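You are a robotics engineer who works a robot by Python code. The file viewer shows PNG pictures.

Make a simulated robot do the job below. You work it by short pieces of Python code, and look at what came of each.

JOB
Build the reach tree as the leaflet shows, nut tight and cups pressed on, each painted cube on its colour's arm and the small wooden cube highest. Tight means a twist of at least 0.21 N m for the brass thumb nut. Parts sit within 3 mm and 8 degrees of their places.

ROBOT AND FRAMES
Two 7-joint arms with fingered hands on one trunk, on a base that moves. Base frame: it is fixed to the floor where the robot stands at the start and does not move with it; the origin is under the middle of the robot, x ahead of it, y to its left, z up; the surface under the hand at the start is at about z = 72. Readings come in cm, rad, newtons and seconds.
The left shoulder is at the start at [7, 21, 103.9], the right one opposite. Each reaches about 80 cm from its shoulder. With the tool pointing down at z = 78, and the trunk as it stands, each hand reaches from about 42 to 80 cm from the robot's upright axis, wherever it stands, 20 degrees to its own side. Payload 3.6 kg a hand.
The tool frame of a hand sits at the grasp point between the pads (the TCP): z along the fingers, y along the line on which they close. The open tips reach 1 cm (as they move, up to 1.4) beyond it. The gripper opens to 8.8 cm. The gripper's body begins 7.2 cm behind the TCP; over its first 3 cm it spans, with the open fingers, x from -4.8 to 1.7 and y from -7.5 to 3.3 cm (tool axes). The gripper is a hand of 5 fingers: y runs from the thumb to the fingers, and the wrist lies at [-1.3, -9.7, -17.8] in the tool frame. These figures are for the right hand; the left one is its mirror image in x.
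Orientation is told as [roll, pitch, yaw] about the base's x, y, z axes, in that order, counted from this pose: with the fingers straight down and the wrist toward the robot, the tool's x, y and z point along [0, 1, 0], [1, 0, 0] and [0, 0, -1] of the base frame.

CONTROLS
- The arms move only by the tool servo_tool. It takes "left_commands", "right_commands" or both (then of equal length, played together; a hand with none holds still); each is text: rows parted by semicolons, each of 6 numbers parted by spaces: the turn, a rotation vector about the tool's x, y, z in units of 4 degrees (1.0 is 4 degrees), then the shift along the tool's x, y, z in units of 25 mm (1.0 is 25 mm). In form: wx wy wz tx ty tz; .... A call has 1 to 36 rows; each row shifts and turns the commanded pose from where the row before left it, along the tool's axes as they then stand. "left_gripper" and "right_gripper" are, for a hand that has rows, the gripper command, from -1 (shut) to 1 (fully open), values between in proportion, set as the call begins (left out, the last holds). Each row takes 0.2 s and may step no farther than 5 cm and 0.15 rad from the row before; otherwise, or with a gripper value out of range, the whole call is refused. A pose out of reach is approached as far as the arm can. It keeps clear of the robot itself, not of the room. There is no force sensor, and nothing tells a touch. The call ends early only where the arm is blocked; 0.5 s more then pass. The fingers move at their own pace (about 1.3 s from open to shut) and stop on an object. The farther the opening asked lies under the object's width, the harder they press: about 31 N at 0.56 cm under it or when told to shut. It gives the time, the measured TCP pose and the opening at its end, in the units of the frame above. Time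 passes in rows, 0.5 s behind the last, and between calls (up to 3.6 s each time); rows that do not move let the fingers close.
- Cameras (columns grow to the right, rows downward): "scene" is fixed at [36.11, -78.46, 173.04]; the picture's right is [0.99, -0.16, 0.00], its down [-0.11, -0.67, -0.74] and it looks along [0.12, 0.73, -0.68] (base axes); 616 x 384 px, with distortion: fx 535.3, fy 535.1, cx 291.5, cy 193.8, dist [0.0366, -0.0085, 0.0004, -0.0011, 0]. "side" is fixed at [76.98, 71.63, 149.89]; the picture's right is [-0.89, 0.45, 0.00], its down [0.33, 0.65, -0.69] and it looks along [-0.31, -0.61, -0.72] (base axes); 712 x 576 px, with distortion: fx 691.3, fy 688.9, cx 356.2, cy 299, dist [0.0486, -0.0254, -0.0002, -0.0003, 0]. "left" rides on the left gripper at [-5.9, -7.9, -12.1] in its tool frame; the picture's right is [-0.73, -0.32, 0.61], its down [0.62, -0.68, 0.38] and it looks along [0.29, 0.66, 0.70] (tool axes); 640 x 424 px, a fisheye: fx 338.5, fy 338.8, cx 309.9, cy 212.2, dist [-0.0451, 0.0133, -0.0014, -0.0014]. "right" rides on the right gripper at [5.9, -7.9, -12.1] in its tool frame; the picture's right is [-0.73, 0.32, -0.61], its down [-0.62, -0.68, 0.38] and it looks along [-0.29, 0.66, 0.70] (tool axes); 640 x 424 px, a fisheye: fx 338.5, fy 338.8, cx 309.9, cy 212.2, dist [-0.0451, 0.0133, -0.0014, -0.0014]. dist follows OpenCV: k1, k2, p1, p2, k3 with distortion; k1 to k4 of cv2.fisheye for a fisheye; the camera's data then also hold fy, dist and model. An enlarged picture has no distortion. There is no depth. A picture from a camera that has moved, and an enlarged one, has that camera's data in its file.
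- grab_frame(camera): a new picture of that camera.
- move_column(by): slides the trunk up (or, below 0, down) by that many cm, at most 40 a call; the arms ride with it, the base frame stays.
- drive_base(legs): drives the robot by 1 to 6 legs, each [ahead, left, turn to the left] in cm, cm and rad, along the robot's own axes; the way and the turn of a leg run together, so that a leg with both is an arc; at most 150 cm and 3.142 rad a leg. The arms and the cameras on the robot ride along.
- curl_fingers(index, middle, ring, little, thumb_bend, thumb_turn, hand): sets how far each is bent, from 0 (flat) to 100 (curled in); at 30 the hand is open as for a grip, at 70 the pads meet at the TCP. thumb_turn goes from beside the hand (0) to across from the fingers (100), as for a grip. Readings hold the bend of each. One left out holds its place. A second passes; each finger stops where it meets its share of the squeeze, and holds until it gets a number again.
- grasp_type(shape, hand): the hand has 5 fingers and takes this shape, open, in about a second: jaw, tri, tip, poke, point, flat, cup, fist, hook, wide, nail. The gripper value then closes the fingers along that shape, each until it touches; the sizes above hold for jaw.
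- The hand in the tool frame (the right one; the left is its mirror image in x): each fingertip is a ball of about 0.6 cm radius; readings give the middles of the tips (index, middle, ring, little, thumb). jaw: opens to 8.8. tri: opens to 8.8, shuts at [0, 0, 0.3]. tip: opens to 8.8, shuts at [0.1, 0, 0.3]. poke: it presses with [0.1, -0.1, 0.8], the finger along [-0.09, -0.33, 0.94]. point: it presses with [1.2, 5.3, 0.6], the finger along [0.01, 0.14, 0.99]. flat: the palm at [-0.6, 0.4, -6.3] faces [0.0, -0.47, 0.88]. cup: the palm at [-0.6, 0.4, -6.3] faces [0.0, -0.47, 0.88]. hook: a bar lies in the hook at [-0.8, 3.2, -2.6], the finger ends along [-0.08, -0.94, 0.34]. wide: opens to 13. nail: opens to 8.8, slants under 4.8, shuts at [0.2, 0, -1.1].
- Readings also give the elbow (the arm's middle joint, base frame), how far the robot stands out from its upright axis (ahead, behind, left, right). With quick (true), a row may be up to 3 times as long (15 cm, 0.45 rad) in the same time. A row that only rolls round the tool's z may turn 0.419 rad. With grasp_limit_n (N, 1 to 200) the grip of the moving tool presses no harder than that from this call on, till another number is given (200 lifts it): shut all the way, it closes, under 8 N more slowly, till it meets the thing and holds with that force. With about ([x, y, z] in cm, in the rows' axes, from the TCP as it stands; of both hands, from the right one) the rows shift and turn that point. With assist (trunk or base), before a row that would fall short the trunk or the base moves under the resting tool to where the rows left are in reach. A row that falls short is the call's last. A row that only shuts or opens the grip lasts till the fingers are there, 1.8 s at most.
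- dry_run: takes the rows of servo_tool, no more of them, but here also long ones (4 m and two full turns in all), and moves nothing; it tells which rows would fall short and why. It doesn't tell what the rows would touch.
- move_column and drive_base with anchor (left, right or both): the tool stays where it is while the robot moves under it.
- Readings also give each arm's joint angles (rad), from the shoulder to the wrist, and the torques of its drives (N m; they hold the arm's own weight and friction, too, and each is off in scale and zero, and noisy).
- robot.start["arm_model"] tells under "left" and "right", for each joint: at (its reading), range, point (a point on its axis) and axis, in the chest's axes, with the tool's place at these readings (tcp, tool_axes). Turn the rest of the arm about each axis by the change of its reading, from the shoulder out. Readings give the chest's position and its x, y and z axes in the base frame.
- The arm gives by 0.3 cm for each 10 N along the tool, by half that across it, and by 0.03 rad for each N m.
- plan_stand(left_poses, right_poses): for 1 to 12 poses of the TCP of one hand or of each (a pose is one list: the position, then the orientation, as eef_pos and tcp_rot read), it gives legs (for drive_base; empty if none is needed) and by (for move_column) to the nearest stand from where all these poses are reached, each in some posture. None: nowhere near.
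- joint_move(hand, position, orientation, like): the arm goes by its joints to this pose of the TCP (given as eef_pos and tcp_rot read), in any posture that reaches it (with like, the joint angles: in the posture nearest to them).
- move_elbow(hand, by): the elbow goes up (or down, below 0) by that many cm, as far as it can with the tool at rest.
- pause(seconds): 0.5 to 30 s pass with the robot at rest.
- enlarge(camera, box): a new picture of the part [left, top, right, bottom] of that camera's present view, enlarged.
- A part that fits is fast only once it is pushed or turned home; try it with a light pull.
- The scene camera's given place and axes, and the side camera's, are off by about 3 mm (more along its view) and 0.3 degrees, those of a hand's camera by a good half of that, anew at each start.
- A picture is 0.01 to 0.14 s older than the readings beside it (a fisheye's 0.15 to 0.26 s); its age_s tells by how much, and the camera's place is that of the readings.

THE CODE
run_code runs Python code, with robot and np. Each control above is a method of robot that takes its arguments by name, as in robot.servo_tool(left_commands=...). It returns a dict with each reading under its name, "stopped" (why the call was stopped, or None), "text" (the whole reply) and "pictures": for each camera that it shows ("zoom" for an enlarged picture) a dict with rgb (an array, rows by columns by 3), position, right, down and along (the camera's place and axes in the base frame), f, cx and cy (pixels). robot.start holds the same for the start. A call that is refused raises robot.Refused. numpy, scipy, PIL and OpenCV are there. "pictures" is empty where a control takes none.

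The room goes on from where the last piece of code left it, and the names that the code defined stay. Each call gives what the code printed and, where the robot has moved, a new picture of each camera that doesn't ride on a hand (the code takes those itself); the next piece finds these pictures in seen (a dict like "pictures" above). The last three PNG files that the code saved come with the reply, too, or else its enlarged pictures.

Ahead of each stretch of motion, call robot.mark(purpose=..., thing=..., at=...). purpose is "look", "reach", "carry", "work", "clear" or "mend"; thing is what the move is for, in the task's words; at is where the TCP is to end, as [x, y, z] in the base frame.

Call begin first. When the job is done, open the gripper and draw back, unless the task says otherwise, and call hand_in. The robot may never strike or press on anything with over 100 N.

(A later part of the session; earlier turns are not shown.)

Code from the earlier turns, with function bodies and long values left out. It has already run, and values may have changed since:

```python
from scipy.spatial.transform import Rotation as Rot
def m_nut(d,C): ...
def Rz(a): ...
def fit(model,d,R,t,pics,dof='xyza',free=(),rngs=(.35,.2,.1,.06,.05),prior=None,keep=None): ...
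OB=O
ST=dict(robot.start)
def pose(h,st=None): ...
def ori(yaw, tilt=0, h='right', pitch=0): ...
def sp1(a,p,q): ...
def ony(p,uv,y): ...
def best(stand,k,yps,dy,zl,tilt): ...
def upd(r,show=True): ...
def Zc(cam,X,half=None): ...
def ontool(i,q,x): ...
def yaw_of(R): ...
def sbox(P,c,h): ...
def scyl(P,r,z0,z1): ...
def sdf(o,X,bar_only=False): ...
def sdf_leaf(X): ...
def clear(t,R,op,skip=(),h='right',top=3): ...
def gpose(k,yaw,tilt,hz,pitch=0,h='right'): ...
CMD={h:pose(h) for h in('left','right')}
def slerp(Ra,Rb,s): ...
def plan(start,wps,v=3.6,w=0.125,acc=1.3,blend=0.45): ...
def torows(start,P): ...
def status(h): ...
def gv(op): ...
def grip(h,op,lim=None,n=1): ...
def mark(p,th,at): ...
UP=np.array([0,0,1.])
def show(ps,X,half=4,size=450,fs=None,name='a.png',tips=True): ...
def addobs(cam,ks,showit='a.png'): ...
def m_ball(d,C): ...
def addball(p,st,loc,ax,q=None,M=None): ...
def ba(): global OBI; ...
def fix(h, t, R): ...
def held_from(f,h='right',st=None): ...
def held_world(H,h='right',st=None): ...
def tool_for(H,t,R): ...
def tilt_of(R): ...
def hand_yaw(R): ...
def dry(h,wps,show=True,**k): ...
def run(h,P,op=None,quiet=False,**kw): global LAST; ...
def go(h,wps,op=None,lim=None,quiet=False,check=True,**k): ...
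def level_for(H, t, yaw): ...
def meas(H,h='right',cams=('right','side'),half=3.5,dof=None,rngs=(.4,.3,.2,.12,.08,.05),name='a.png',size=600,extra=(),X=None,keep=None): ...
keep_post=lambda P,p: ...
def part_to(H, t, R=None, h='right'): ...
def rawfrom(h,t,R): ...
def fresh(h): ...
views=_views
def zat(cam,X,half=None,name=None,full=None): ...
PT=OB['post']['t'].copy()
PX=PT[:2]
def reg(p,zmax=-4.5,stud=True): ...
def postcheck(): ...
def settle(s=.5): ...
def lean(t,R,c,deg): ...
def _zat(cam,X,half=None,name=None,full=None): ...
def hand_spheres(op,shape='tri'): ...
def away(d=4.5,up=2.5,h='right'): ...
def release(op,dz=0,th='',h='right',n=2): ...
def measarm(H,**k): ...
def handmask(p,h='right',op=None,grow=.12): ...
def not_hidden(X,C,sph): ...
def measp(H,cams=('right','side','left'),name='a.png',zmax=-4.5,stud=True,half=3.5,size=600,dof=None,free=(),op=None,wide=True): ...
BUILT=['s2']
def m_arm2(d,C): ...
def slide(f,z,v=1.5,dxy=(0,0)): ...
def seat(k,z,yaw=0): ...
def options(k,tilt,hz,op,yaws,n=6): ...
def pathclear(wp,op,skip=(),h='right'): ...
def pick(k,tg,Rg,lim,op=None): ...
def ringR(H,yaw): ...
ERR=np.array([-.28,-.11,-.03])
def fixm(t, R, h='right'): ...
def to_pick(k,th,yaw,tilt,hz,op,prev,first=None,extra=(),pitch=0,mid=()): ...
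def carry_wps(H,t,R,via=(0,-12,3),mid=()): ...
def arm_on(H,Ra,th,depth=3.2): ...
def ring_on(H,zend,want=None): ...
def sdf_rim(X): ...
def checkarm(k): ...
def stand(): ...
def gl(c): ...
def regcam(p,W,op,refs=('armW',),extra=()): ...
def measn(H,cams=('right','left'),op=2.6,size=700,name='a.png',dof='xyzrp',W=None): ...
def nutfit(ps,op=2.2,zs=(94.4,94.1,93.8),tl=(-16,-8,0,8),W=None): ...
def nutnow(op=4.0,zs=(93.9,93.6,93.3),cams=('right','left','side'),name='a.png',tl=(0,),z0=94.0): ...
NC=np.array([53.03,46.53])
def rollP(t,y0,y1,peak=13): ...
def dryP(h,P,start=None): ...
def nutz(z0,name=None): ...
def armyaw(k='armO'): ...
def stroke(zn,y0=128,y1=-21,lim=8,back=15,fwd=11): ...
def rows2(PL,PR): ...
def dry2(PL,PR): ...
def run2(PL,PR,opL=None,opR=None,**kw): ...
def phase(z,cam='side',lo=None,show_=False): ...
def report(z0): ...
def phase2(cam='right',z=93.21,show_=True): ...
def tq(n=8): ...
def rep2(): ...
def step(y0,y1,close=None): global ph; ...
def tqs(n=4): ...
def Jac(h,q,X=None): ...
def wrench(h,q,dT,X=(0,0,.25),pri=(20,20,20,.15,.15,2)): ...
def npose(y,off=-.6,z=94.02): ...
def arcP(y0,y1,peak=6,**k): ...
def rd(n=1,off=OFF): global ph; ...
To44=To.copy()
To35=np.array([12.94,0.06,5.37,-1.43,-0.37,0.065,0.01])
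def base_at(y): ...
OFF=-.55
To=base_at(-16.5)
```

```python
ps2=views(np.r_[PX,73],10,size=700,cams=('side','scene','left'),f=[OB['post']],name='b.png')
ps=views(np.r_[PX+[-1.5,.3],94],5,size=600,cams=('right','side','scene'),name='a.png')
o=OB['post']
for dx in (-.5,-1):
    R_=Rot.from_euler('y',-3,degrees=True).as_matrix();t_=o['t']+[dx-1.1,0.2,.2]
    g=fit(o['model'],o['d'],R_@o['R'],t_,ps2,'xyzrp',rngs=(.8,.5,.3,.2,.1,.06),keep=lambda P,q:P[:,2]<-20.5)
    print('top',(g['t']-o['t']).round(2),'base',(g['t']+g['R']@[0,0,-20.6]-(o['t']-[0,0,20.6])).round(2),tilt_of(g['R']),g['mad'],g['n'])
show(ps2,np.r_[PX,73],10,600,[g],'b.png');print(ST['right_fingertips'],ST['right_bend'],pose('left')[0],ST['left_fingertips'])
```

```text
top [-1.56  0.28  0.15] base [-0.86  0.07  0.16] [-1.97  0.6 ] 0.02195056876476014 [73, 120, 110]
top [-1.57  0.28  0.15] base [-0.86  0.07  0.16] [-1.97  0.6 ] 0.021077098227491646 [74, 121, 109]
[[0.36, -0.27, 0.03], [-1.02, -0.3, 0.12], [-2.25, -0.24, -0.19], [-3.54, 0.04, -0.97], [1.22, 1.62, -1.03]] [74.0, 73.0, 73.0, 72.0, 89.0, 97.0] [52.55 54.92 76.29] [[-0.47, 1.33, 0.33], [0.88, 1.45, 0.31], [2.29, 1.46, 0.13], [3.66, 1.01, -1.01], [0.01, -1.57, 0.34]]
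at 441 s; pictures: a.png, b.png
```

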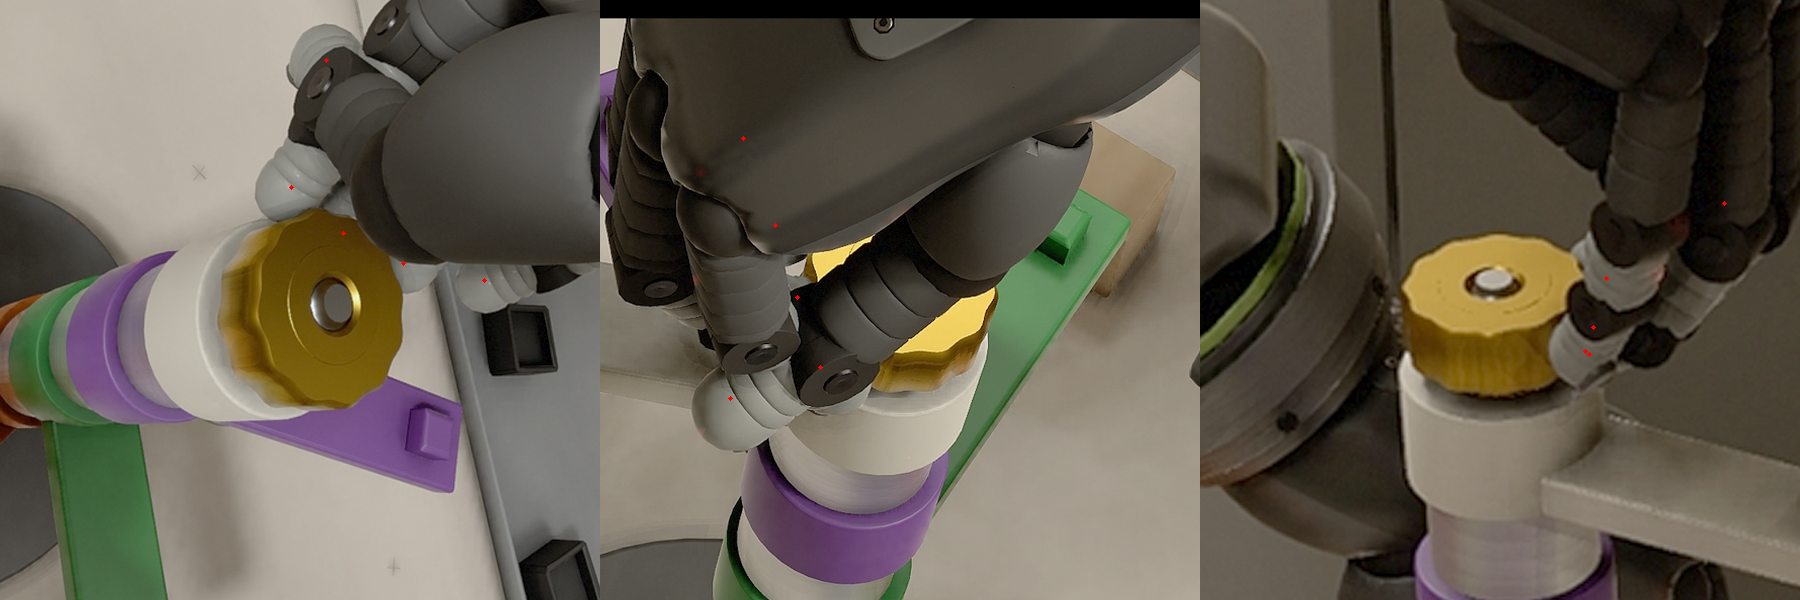

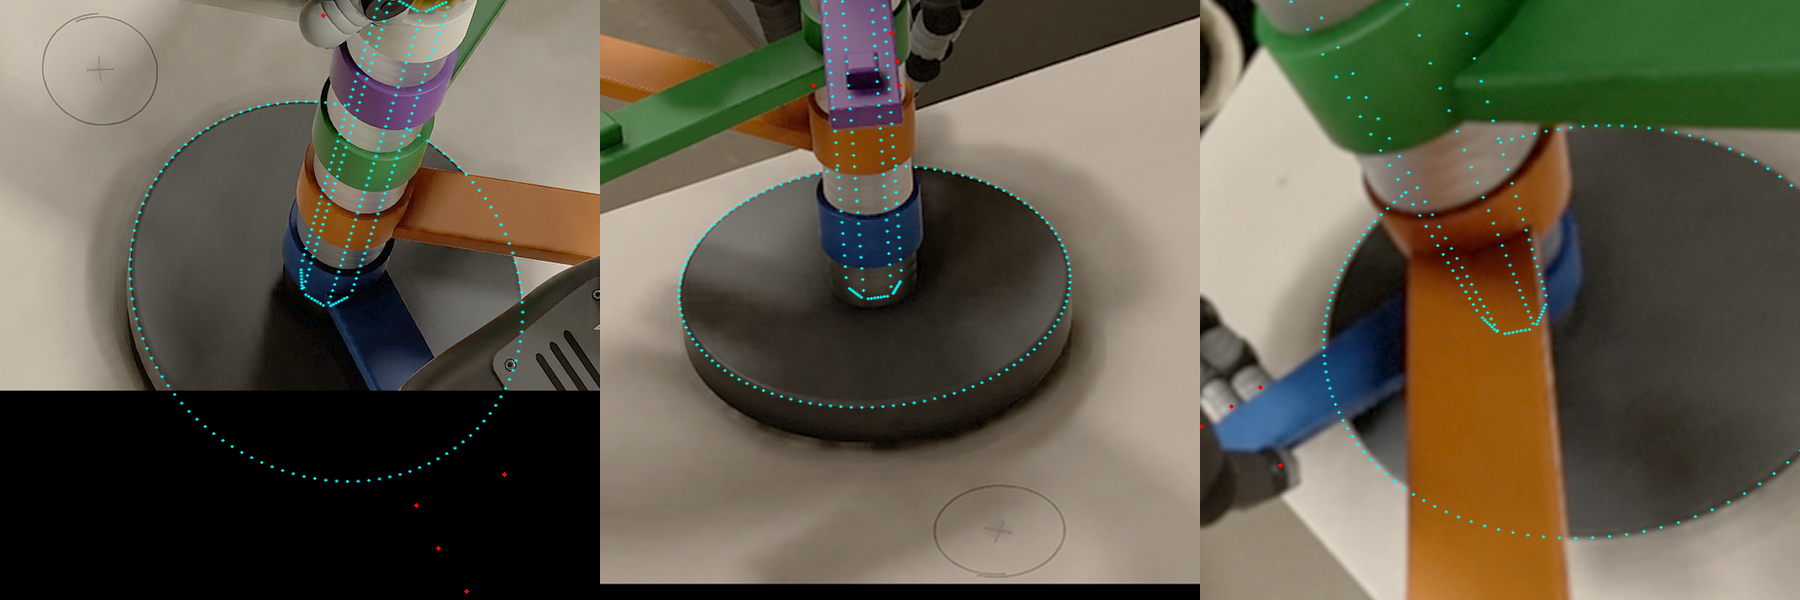

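```python
t1,R1=CMD['right']
mark('mend','reach tree: let it settle flat',t1+1.3*R1[:,1]+2.2*UP)
go('right',[(t1+1.3*R1[:,1]+.2*UP,R1,.25),(t1+1.3*R1[:,1]+2.2*UP,R1,.7)]);settle()
def treefit(name='b.png',cams=('side','scene'),dyaw=0):
    o=OB['post'];ps2=views(np.r_[PX,73],9,size=700,cams=cams,name=None)
    g=fit(o['model'],o['d'],o['R'],o['t']+TG,ps2,'xy',rngs=(.8,.5,.3,.2,.1,.06),keep=lambda P,q:P[:,2]<-20.5)
    print('base moved',(g['t']-o['t']).round(2),round(g['mad'],3),g['n'])
    if name: show(ps2,np.r_[PX,73],9,600,[g],name)
    return g
TG=np.array([-.8,0,0]);g=treefit()
ps=views(np.r_[PX+[-.8,0],94],5,size=600,cams=('right','side','scene'),name='a.png',f=[dict(OB['nut'],t=np.r_[g['t'][:2],93.12])]);print(ST['right_fingertips'])
```

```text
right t=442.8 [54.04 46.72 96.15] err [-0.39  0.02 -0.07] [-0.13 -0.02  0.56] open 0.0 q [1.831, 0.044, -2.178, 1.323, 1.393, -1.37, 2.11] chest z 120.29
base moved [-0.89  0.05  0.  ] 0.012 [73, 119]
[[0.43, -0.39, -0.04], [-0.87, -0.85, -0.16], [-2.26, -0.23, -0.33], [-3.51, 0.45, -1.11], [1.2, 1.81, -0.97]]
at 443 s; pictures: scene, side, b.png, a.png
```

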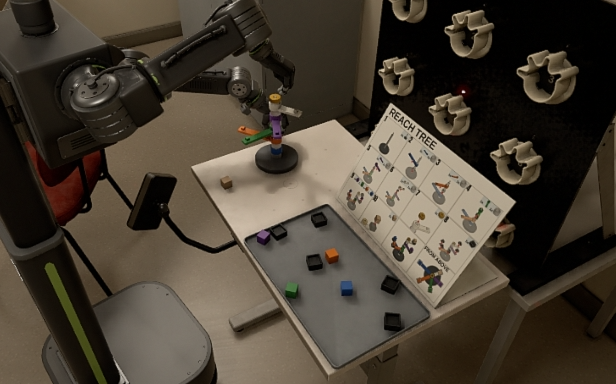

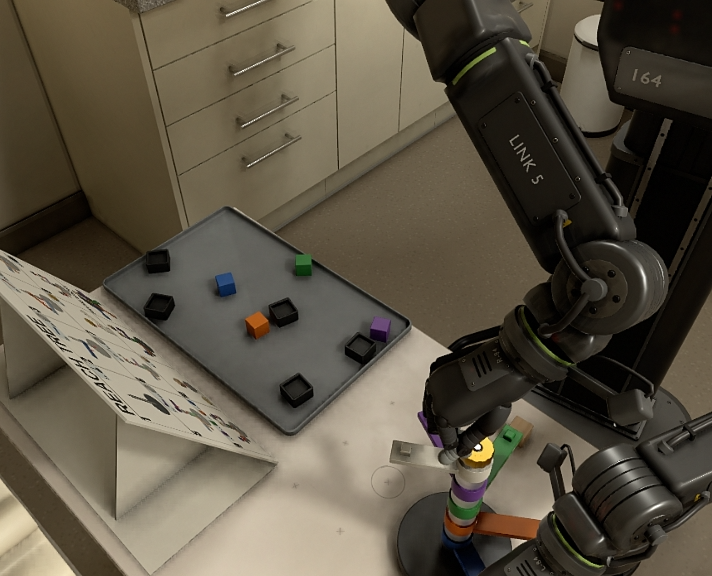

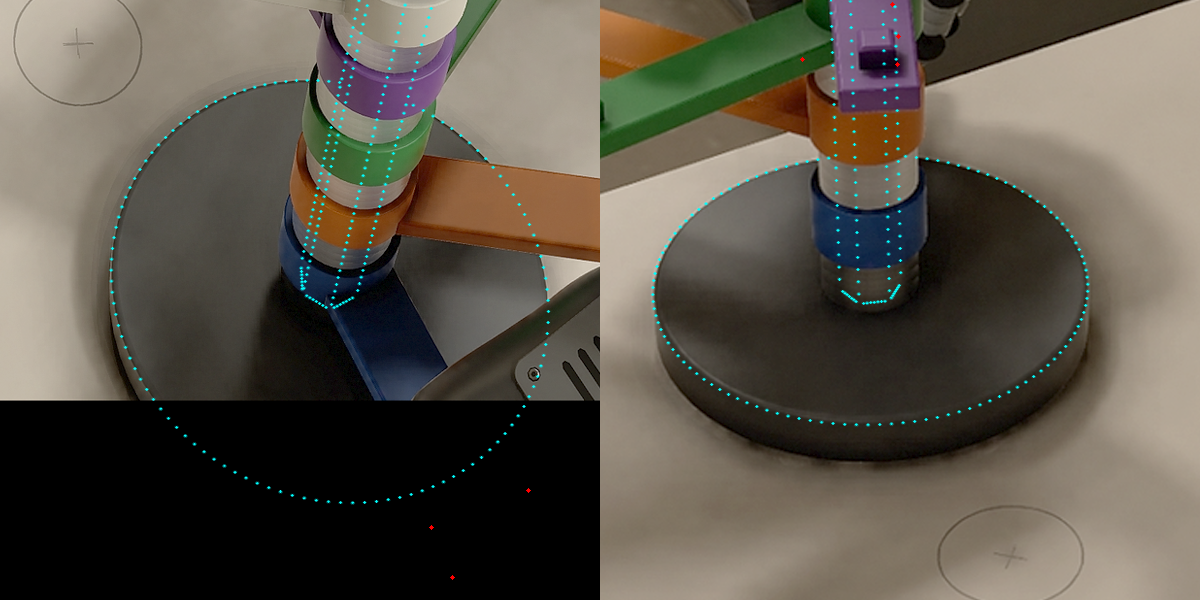

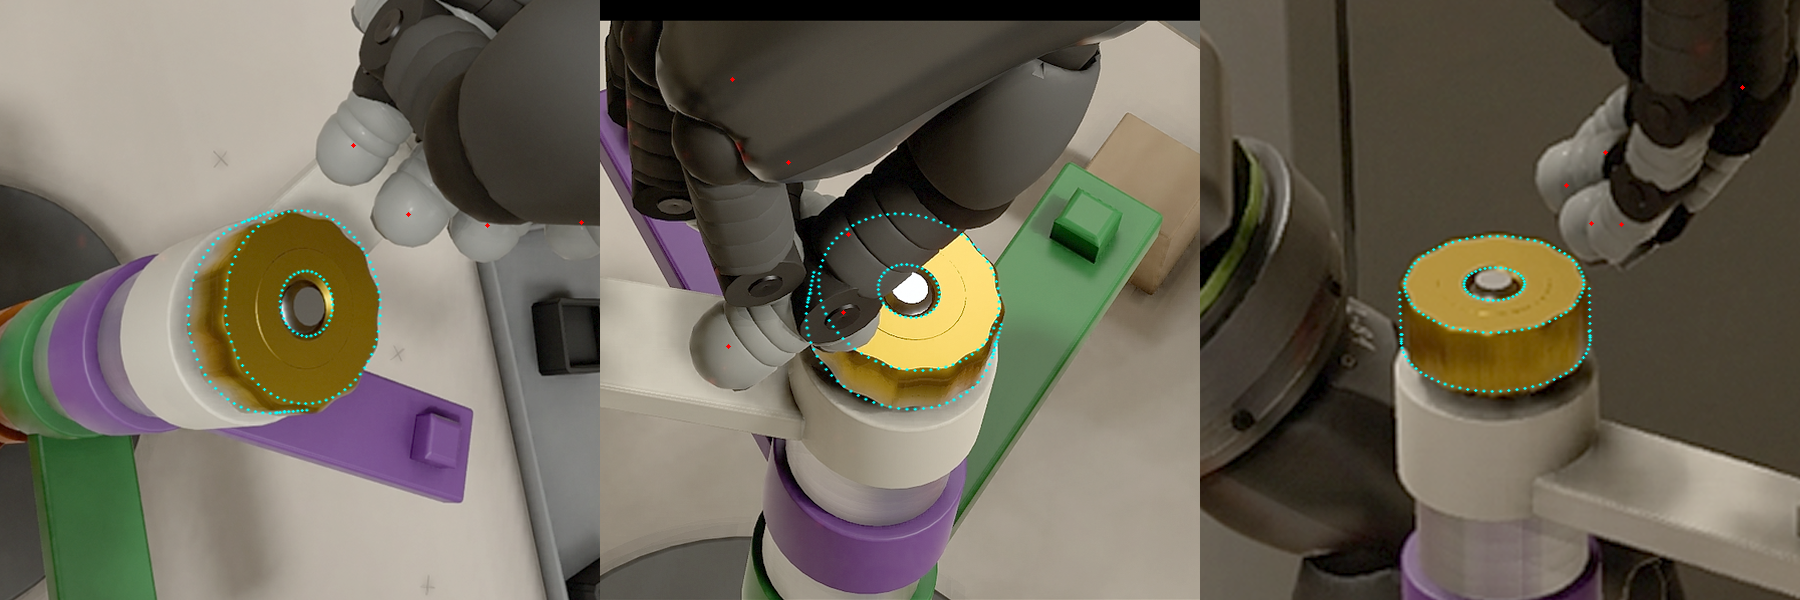

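```python
def settree(xy):
    global PX,PT,NC
    d=np.r_[xy-PX,0];PX=np.array(xy);PT=np.r_[PX,PT[2]];NC=NC+d[:2]
    for k in BUILT+['post']: OB[k]=dict(OB[k],t=np.r_[PX,OB[k]['t'][2]])
settree(g['t'][:2])
def hid_tree(k,o,hands=('right','left')):
    def kp(P,q):
        Xw=P@o['R'].T+o['t'];v=q['position']-Xw;v/=np.linalg.norm(v,axis=1,keepdims=True)
        Qq=Xw[:,None]+v[:,None]*np.arange(.15,22,.25)[None,:,None];ok=np.ones(len(P),bool)
        for kk in BUILT:
            if kk!=k: ok&=~(sdf(OB[kk],Qq)<-.02).any(1)
        for h in hands:
            S=hand_spheres(max(ST[h+'_opening'],.5)).copy()
            if h=='left': S[:,0]*=-1
            t_,R_=pose(h);C=S[:,:3]@R_.T+t_;dd=C[None]-Xw[:,None];al=np.einsum('ijk,ik->ij',dd,v);dc=np.linalg.norm(q['position']-Xw,axis=1)[:,None]
            pr=np.linalg.norm(dd-al[...,None]*v[:,None],axis=2);own=(np.linalg.norm(C-q['position'],axis=1)>S[:,3]+1)[None]
            ok&=~((pr<S[:,3]+.15)&(al>0)&(al<dc)&own).any(1)
        return ok
    return kp
def fitarm(k,dy=0,cams=('side','scene'),dof='zap',upd_=True):
    o=OB[k];o=dict(o,R=Rz(dy)@o['R']);L=o['d']['L'];ps=views(o['t']+o['R']@[L*.5,0,.7],L*.5+2.2,cams,name=None)
    g=fit(o['model'],o['d'],o['R'],o['t'],ps,dof,rngs=(.5,.3,.2,.1,.06),keep=hid_tree(k,o))
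    print(k,g['t'].round(2),'yaw',round(g['yaw'],2),'tilt',tilt_of(g['R']),'mad',round(g['mad'],3),g['n']);return g,ps
GA={}
for k in ['armB','armO','armG','armP','armW']:
    GA[k],ps=fitarm(k,-6,cams=('side','scene','left') if k=='armB' else ('side','scene','right'))
ps=views(np.r_[PX,84],14,('side','scene'),size=800,f=list(GA.values()))
OB['nut']=dict(OB['nut'],t=np.r_[PX,93.12]);ps=views(np.r_[PX,93.8],2.6,('side','scene'),name=None)
gn=fit(m_nut,OB['nut']['d'],np.eye(3),OB['nut']['t'],ps,'xyz',rngs=(.2,.1,.08,.06),keep=hid_tree('nut',OB['nut']));print(gn['t'],PX,phase2(z=93.12,show_=False))
```

```text
armB [51.79 46.53 75.57] yaw 86.58 tilt [0.46 0.04] mad 0.019 [102, 61]
armO [51.79 46.53 79.37] yaw 144.86 tilt [-0.01 -0.  ] mad 0.014 [134, 146, 110]
armG [51.79 46.53 83.19] yaw -153.92 tilt [-0.16 -0.01] mad 0.018 [189, 162, 155]
armP [51.79 46.53 86.94] yaw -94.92 tilt [-0.32 -0.01] mad 0.014 [92, 225, 188]
armW [51.79 46.53 90.72] yaw -37.95 tilt [-0.17  0.01] mad 0.011 [175, 222, 109]
[51.78356653 46.51231471 93.12250367] [51.790515   46.52627892] (19.5, 0.04, 6.2)
at 443 s; pictures: a.png
```

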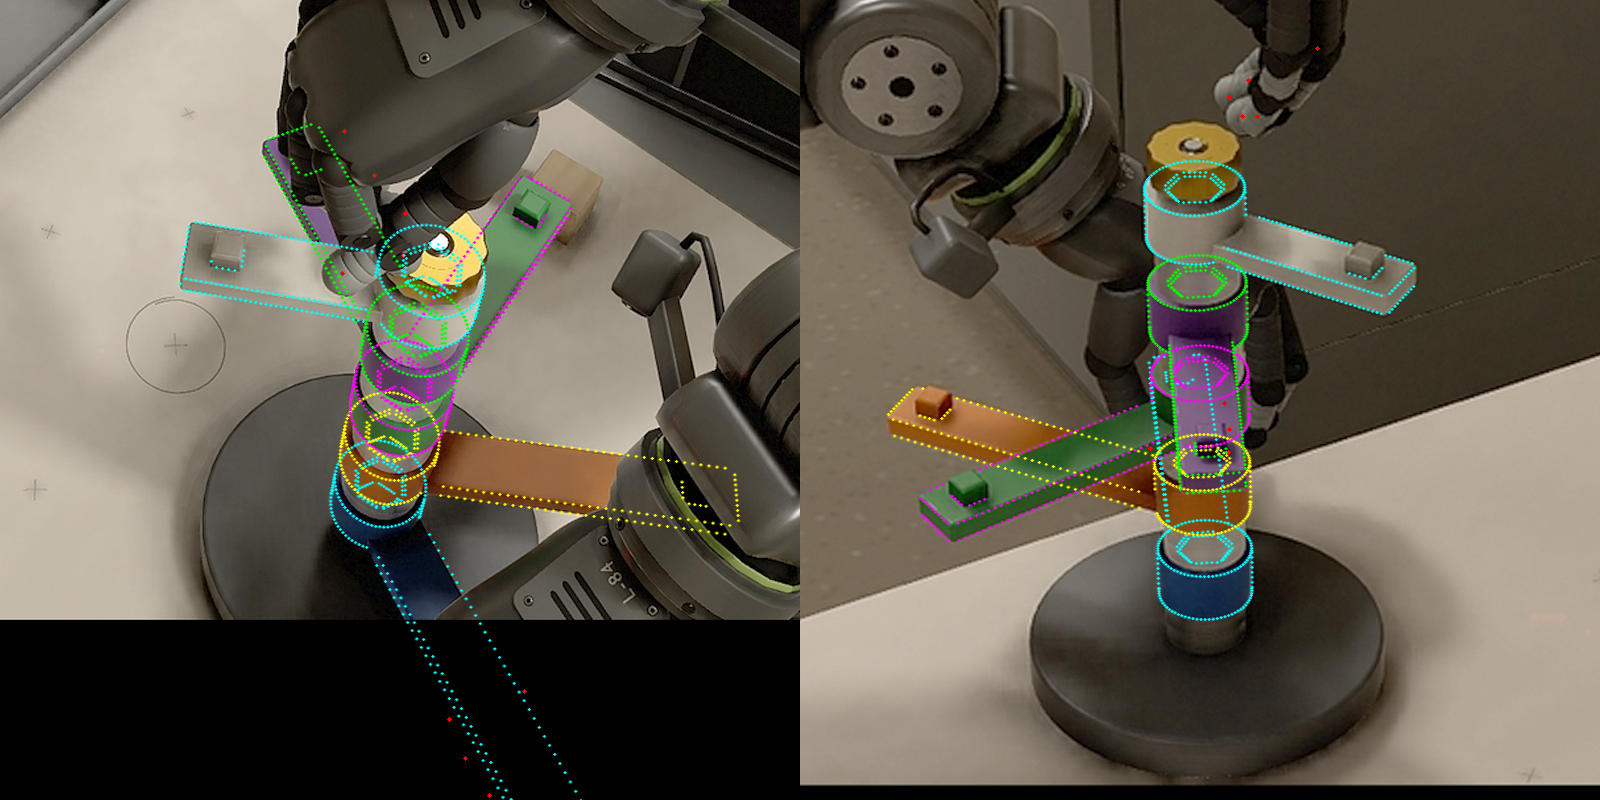

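```python
for k,g_ in GA.items(): OB[k]=dict(OB[k],t=np.r_[PX,g_['t'][2]],R=Rz(g_['yaw']))
OFF=-.1;ZN=93.98
tq_,Rq=npose(72,OFF,ZN);t1,R1=CMD['right']
mark('mend','brass thumb nut: fresh grip',tq_+ERR)
P=[CMD['right']]+plan(CMD['right'],[(tq_+2.2*UP,ori(50,0)),(tq_,Rq,1.0)],w=.145)
print(dryP('right',P));run('right',P,4.4);settle()
To72=tqs(2)[0].mean(0);print(To72,base_at(72),ST['right_fingertips'])
def nut_in_hand(z=93.11):
    p=Zc('right',np.r_[PX,z+.9],2.6);sph=handmask(None,op=2.6);t_=np.r_[PX,z]
    g=fit(m_nut,OB['nut']['d'],np.eye(3),t_,[p],'xy',rngs=(.3,.2,.12,.08,.06),keep=lambda P,q:not_hidden(P+t_,q['position'],sph));t1,R1=pose('right')
    return (R1.T@(g['t']+[0,0,.59]-t1)).round(2)
ph=phase2(z=93.11)[0];print(ph,nut_in_hand())
```

```text
(True, 'every row is in reach')
right t=448.8 [51.59 46.74 93.98] err [-0.45  0.11  0.  ] [-0.38  0.12  0.59] open 4.42 q [1.792, 0.422, -2.157, 1.585, 1.407, -0.496, 0.583] chest z 120.33
[13.19  -0.23   5.44  -1.705 -0.125  0.425  0.   ] [13.62861111 -0.18666667  5.57555556 -1.27583333 -0.30611111  0.3425
  0.0175    ] [[0.49, 2.83, 0.35], [-0.86, 2.71, 0.32], [-2.34, 2.84, 0.0], [-3.6, 2.99, -1.03], [0.01, -2.79, 0.28]]
20.0 [-0.12 -0.12  0.14]
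at 450 s; pictures: scene, side, b.png, a.png
```

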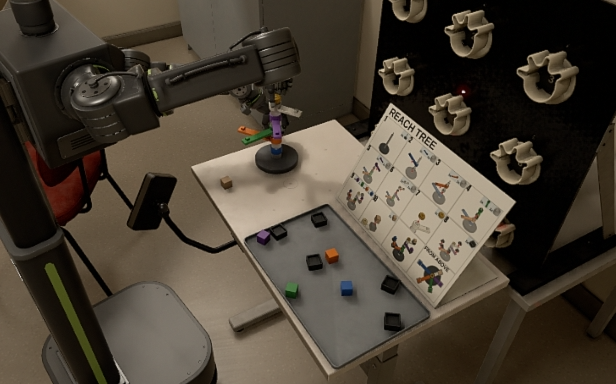

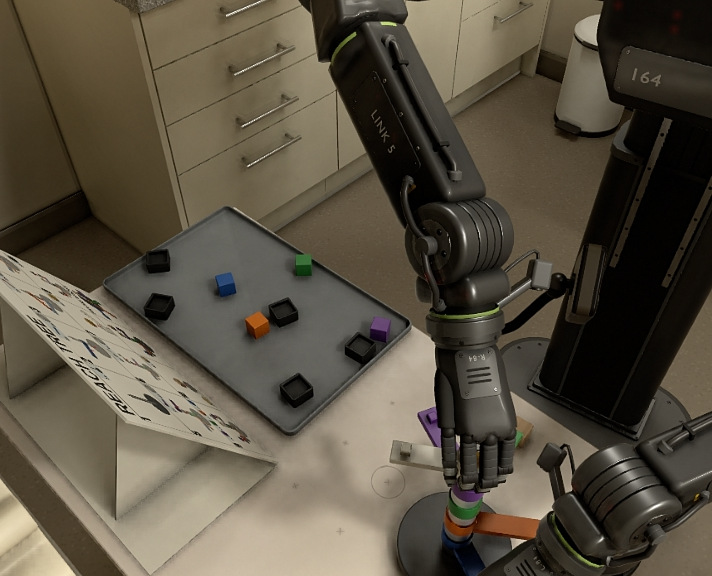

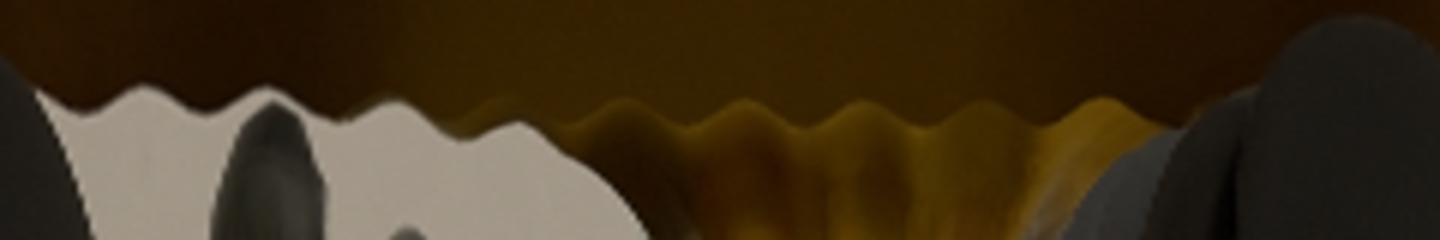

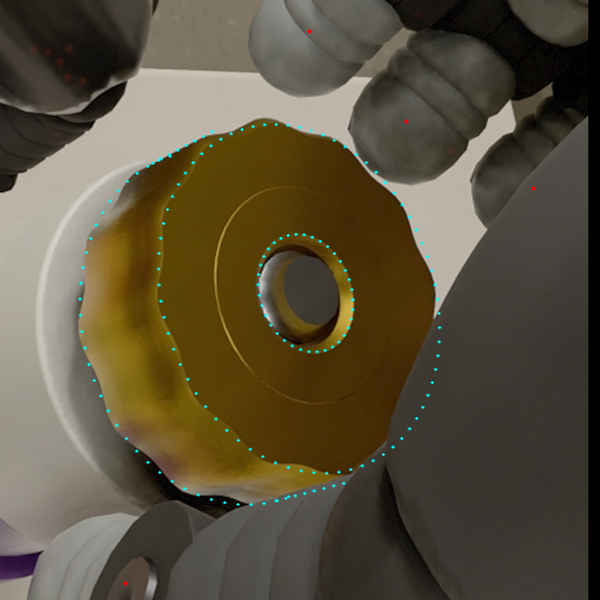

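```python
BY=[35,44,58,72];BT=np.array([To35,To44,[12.915,-0.2,5.415,-1.485,-0.24,0.25,0.03],To72])
def base_at(y): return np.array([np.interp(y,BY,BT[:,j]) for j in range(7)])
def rd(n=1):
    global ph
    T=[ST['right_joint torques']]+(list(tqs(n)[0]) if n else []);q=ST['right_joint angles'];y=hand_yaw(pose('right')[1]);R_=pose('right')[1]
    p_=phase2(z=93.11)[0];d=(ph-p_+8)%30-8;ph=p_;nh=nut_in_hand()
    print('hand',round(y,1),'nut turned',d,'phase',p_,'in hand',nh,'white',armyaw('armW'),'op',ST['right_opening'],ST['right_fingertips'])
    for a in T:
        w_=wrench('right',q,np.array(a)-base_at(y),X=(nh[0],0,.25))[0];print('   F tool',(R_.T@w_[:3]).round(1),'M',w_[3:])
    return T
mark('work','brass thumb nut',npose(40,OFF,ZN)[0]+ERR)
run('right',[CMD['right']],2.0,grasp_limit_n=200,quiet=True);T_=rd(0)
run('right',arcP(72,57,off=OFF,z=ZN),quiet=True);T_=rd(1)
```

```text
hand 72.5 nut turned -1.5 phase 21.5 in hand [-0.11  0.11  0.14] white -37.95 op 2.17 [[0.58, 1.93, 0.3], [-0.96, 1.79, 0.37], [-2.35, 1.53, -0.02], [-3.56, 1.62, -0.93], [-0.04, -1.75, 0.17]]
   F tool [1.5 5.1 0. ] M [-0.06 -0.15 -0.13]
hand 57.8 nut turned 1.5 phase 20.0 in hand [-0.27 -0.09  0.2 ] white -38.49 op 2.22 [[0.5, 1.71, 0.3], [-0.89, 1.84, 0.41], [-2.31, 1.27, -0.06], [-3.57, 1.26, -1.0], [0.02, -2.03, 0.26]]
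   F tool [-2.6  1.9 -2.3] M [-0.08  0.01 -0.13]
   F tool [-2.8 -1.4 -4. ] M [ 0.16  0.02 -0.08]
at 454 s; pictures: scene, side, b.png, a.png
```

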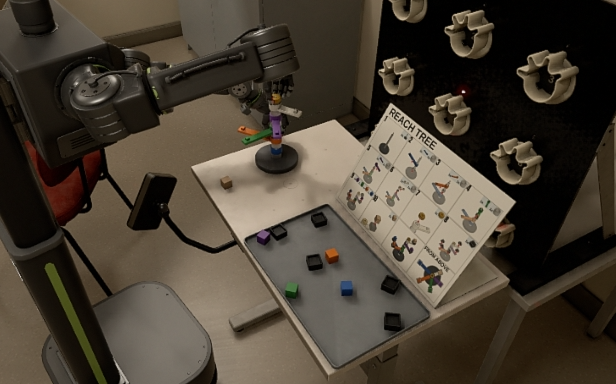

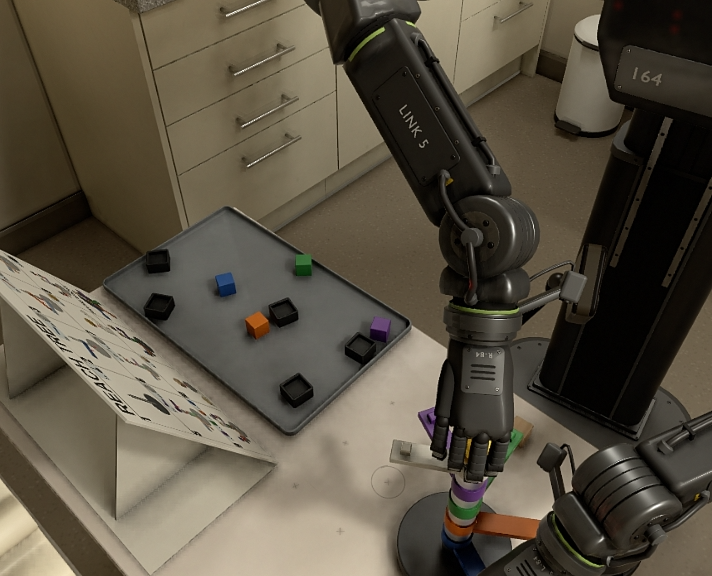

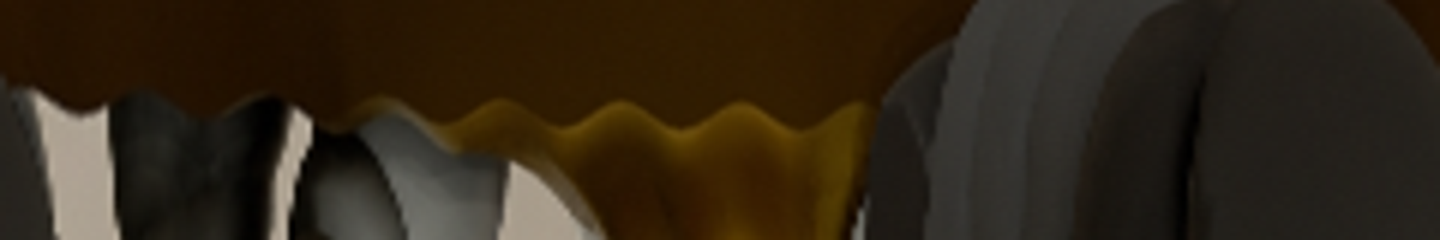

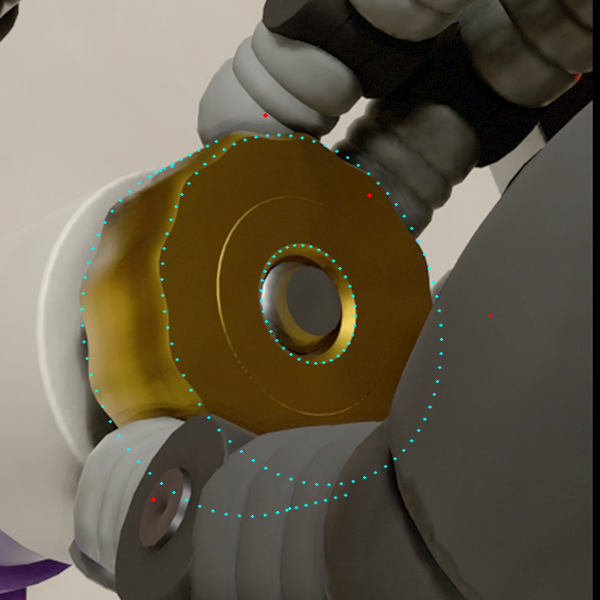

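```python
run('right',[CMD['right']]+arcP(57,42,off=OFF,z=ZN),1.1,quiet=True);T_=rd(1)
```

```text
hand 42.7 nut turned 7.5 phase 12.5 in hand [-0.24  0.03  0.18] white -38.71 op 1.69 [[0.73, 1.59, 0.32], [-1.0, 1.87, 0.49], [-2.26, 1.06, 0.02], [-3.61, 1.26, -1.01], [-0.12, -1.81, 0.16]]
   F tool [-2.4  3.7  1.4] M [-0.09 -0.09 -0.29]
   F tool [-2.1  4.8  1.8] M [-0.06 -0.05 -0.25]
at 456 s; pictures: scene, side, b.png, a.png
```

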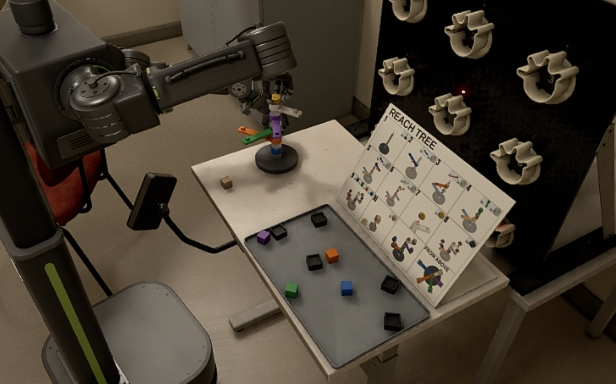

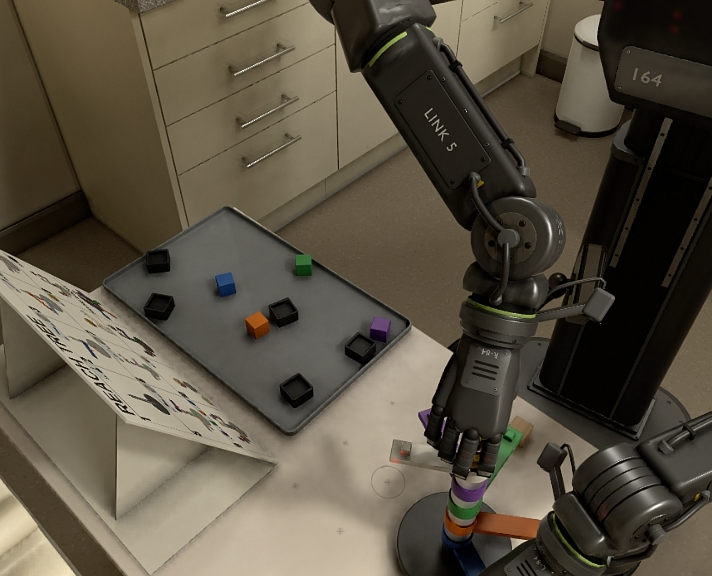

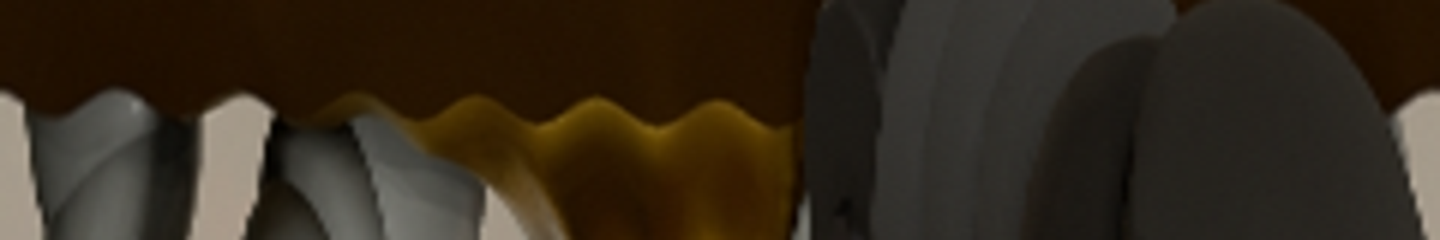

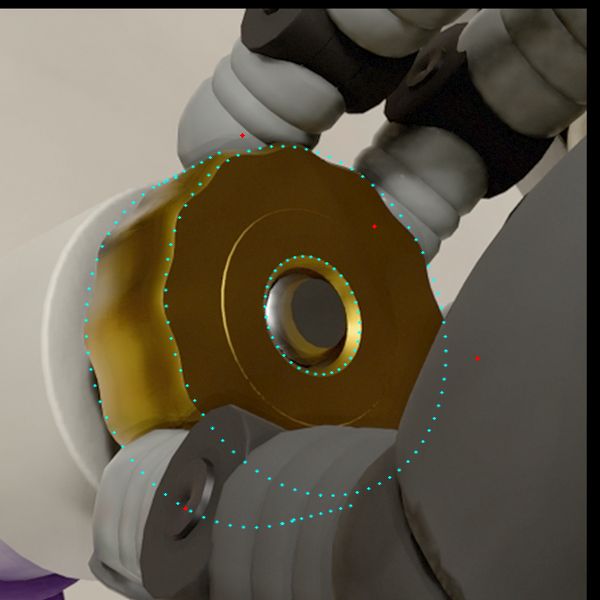

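```python
BY=[5]+BY;BT=np.r_[[To35+(To35-To44)*30/9*np.array([1,1,1,1,.5,1,0])],BT]
run('right',arcP(42,27,off=OFF,z=ZN),quiet=True);T_=rd(1)
```

```text
hand 27.7 nut turned 6.0 phase 6.5 in hand [-0.45  0.18  0.06] white -41.12 op 1.7 [[0.99, 1.14, 0.15], [-0.69, 2.05, 0.42], [-2.26, 1.06, 0.02], [-3.61, 1.26, -1.01], [0.27, -1.53, 0.17]]
   F tool [-3.9  2.  -1.3] M [-0.1  -0.07 -0.25]
   F tool [-7.8 -0.3 -1.9] M [-0.11 -0.13 -0.22]
at 458 s; pictures: scene, side, b.png, a.png
```

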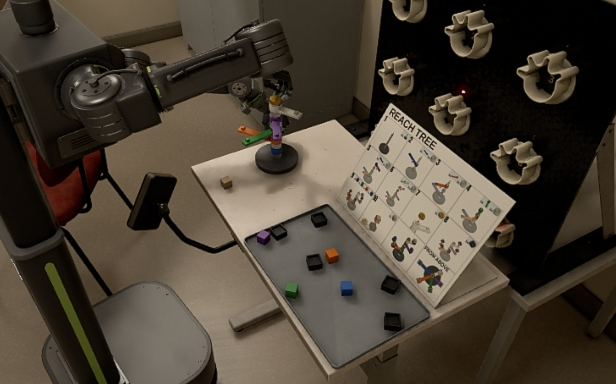

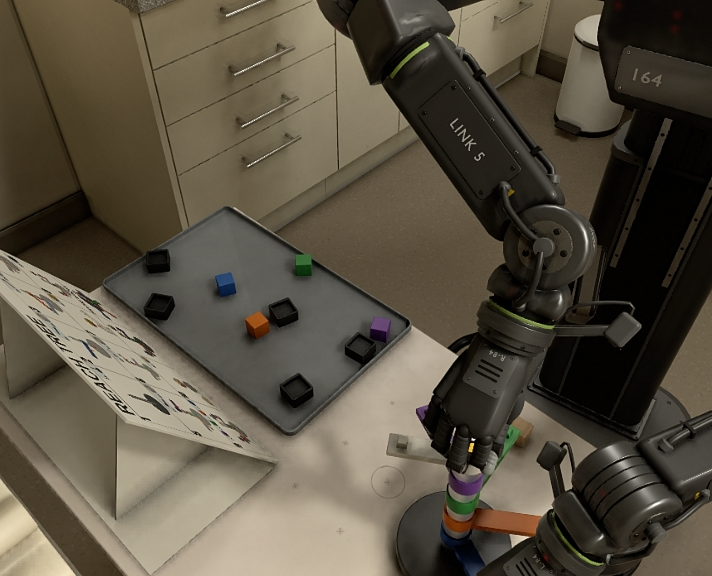

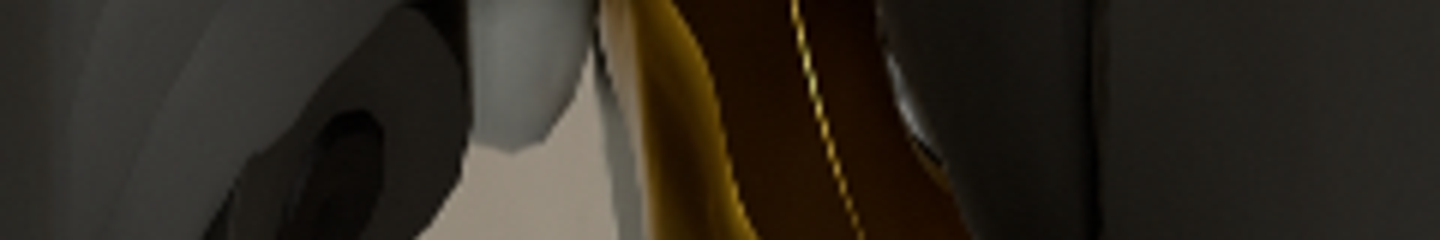

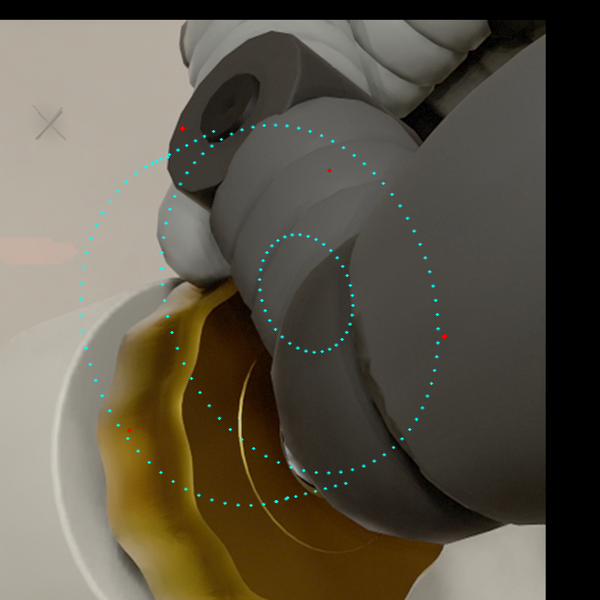

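```python
settle();print(ST['right_fingertips'],ST['right_opening'],ST['right_bend'],pose('right')[0]-CMD['right'][0])
w_=wrench('right',ST['right_joint angles'],np.array(ST['right_joint torques'])-base_at(27.7))[0];print((pose('right')[1].T@w_[:3]).round(1),w_)
o=OB['post'];ps2=views(np.r_[PX,73],10,size=700,cams=('side','scene','left'),name=None)
g=fit(o['model'],o['d'],o['R'],o['t'],ps2,'xyzrp',rngs=(.8,.5,.3,.2,.1,.06),keep=lambda P,q:P[:,2]<-20.5)
print('top',(g['t']-o['t']).round(2),'base',(g['t']+g['R']@[0,0,-20.6]-(o['t']-[0,0,20.6])).round(2),tilt_of(g['R']),g['mad'],g['n'])
show(ps2,np.r_[PX,73],10,600,[g],'b.png')
ps=views(np.r_[PX,94],5,size=600,cams=('right','side','scene'),name='a.png',f=[OB['nut'],OB['armW']])
```

```text
[[0.47, 1.01, 0.31], [-0.87, 1.59, 0.42], [-2.24, 1.21, 0.05], [-3.55, 1.39, -0.99], [1.11, -0.41, 0.1]] 0.97 [66.0, 60.0, 65.0, 65.0, 67.0, 95.0] [-0.46399234  0.31441447  0.41      ]
[-8.3 -6.4  4.3] [ -1.87 -10.29  -4.29  -0.13  -0.02  -0.07]
top [ 0.05 -0.64  0.13] base [ 0.04 -0.18  0.14] [ 0.02 -1.27] 0.01929535062645137 [74, 124, 104]
at 459 s; pictures: scene, side, b.png, a.png
```

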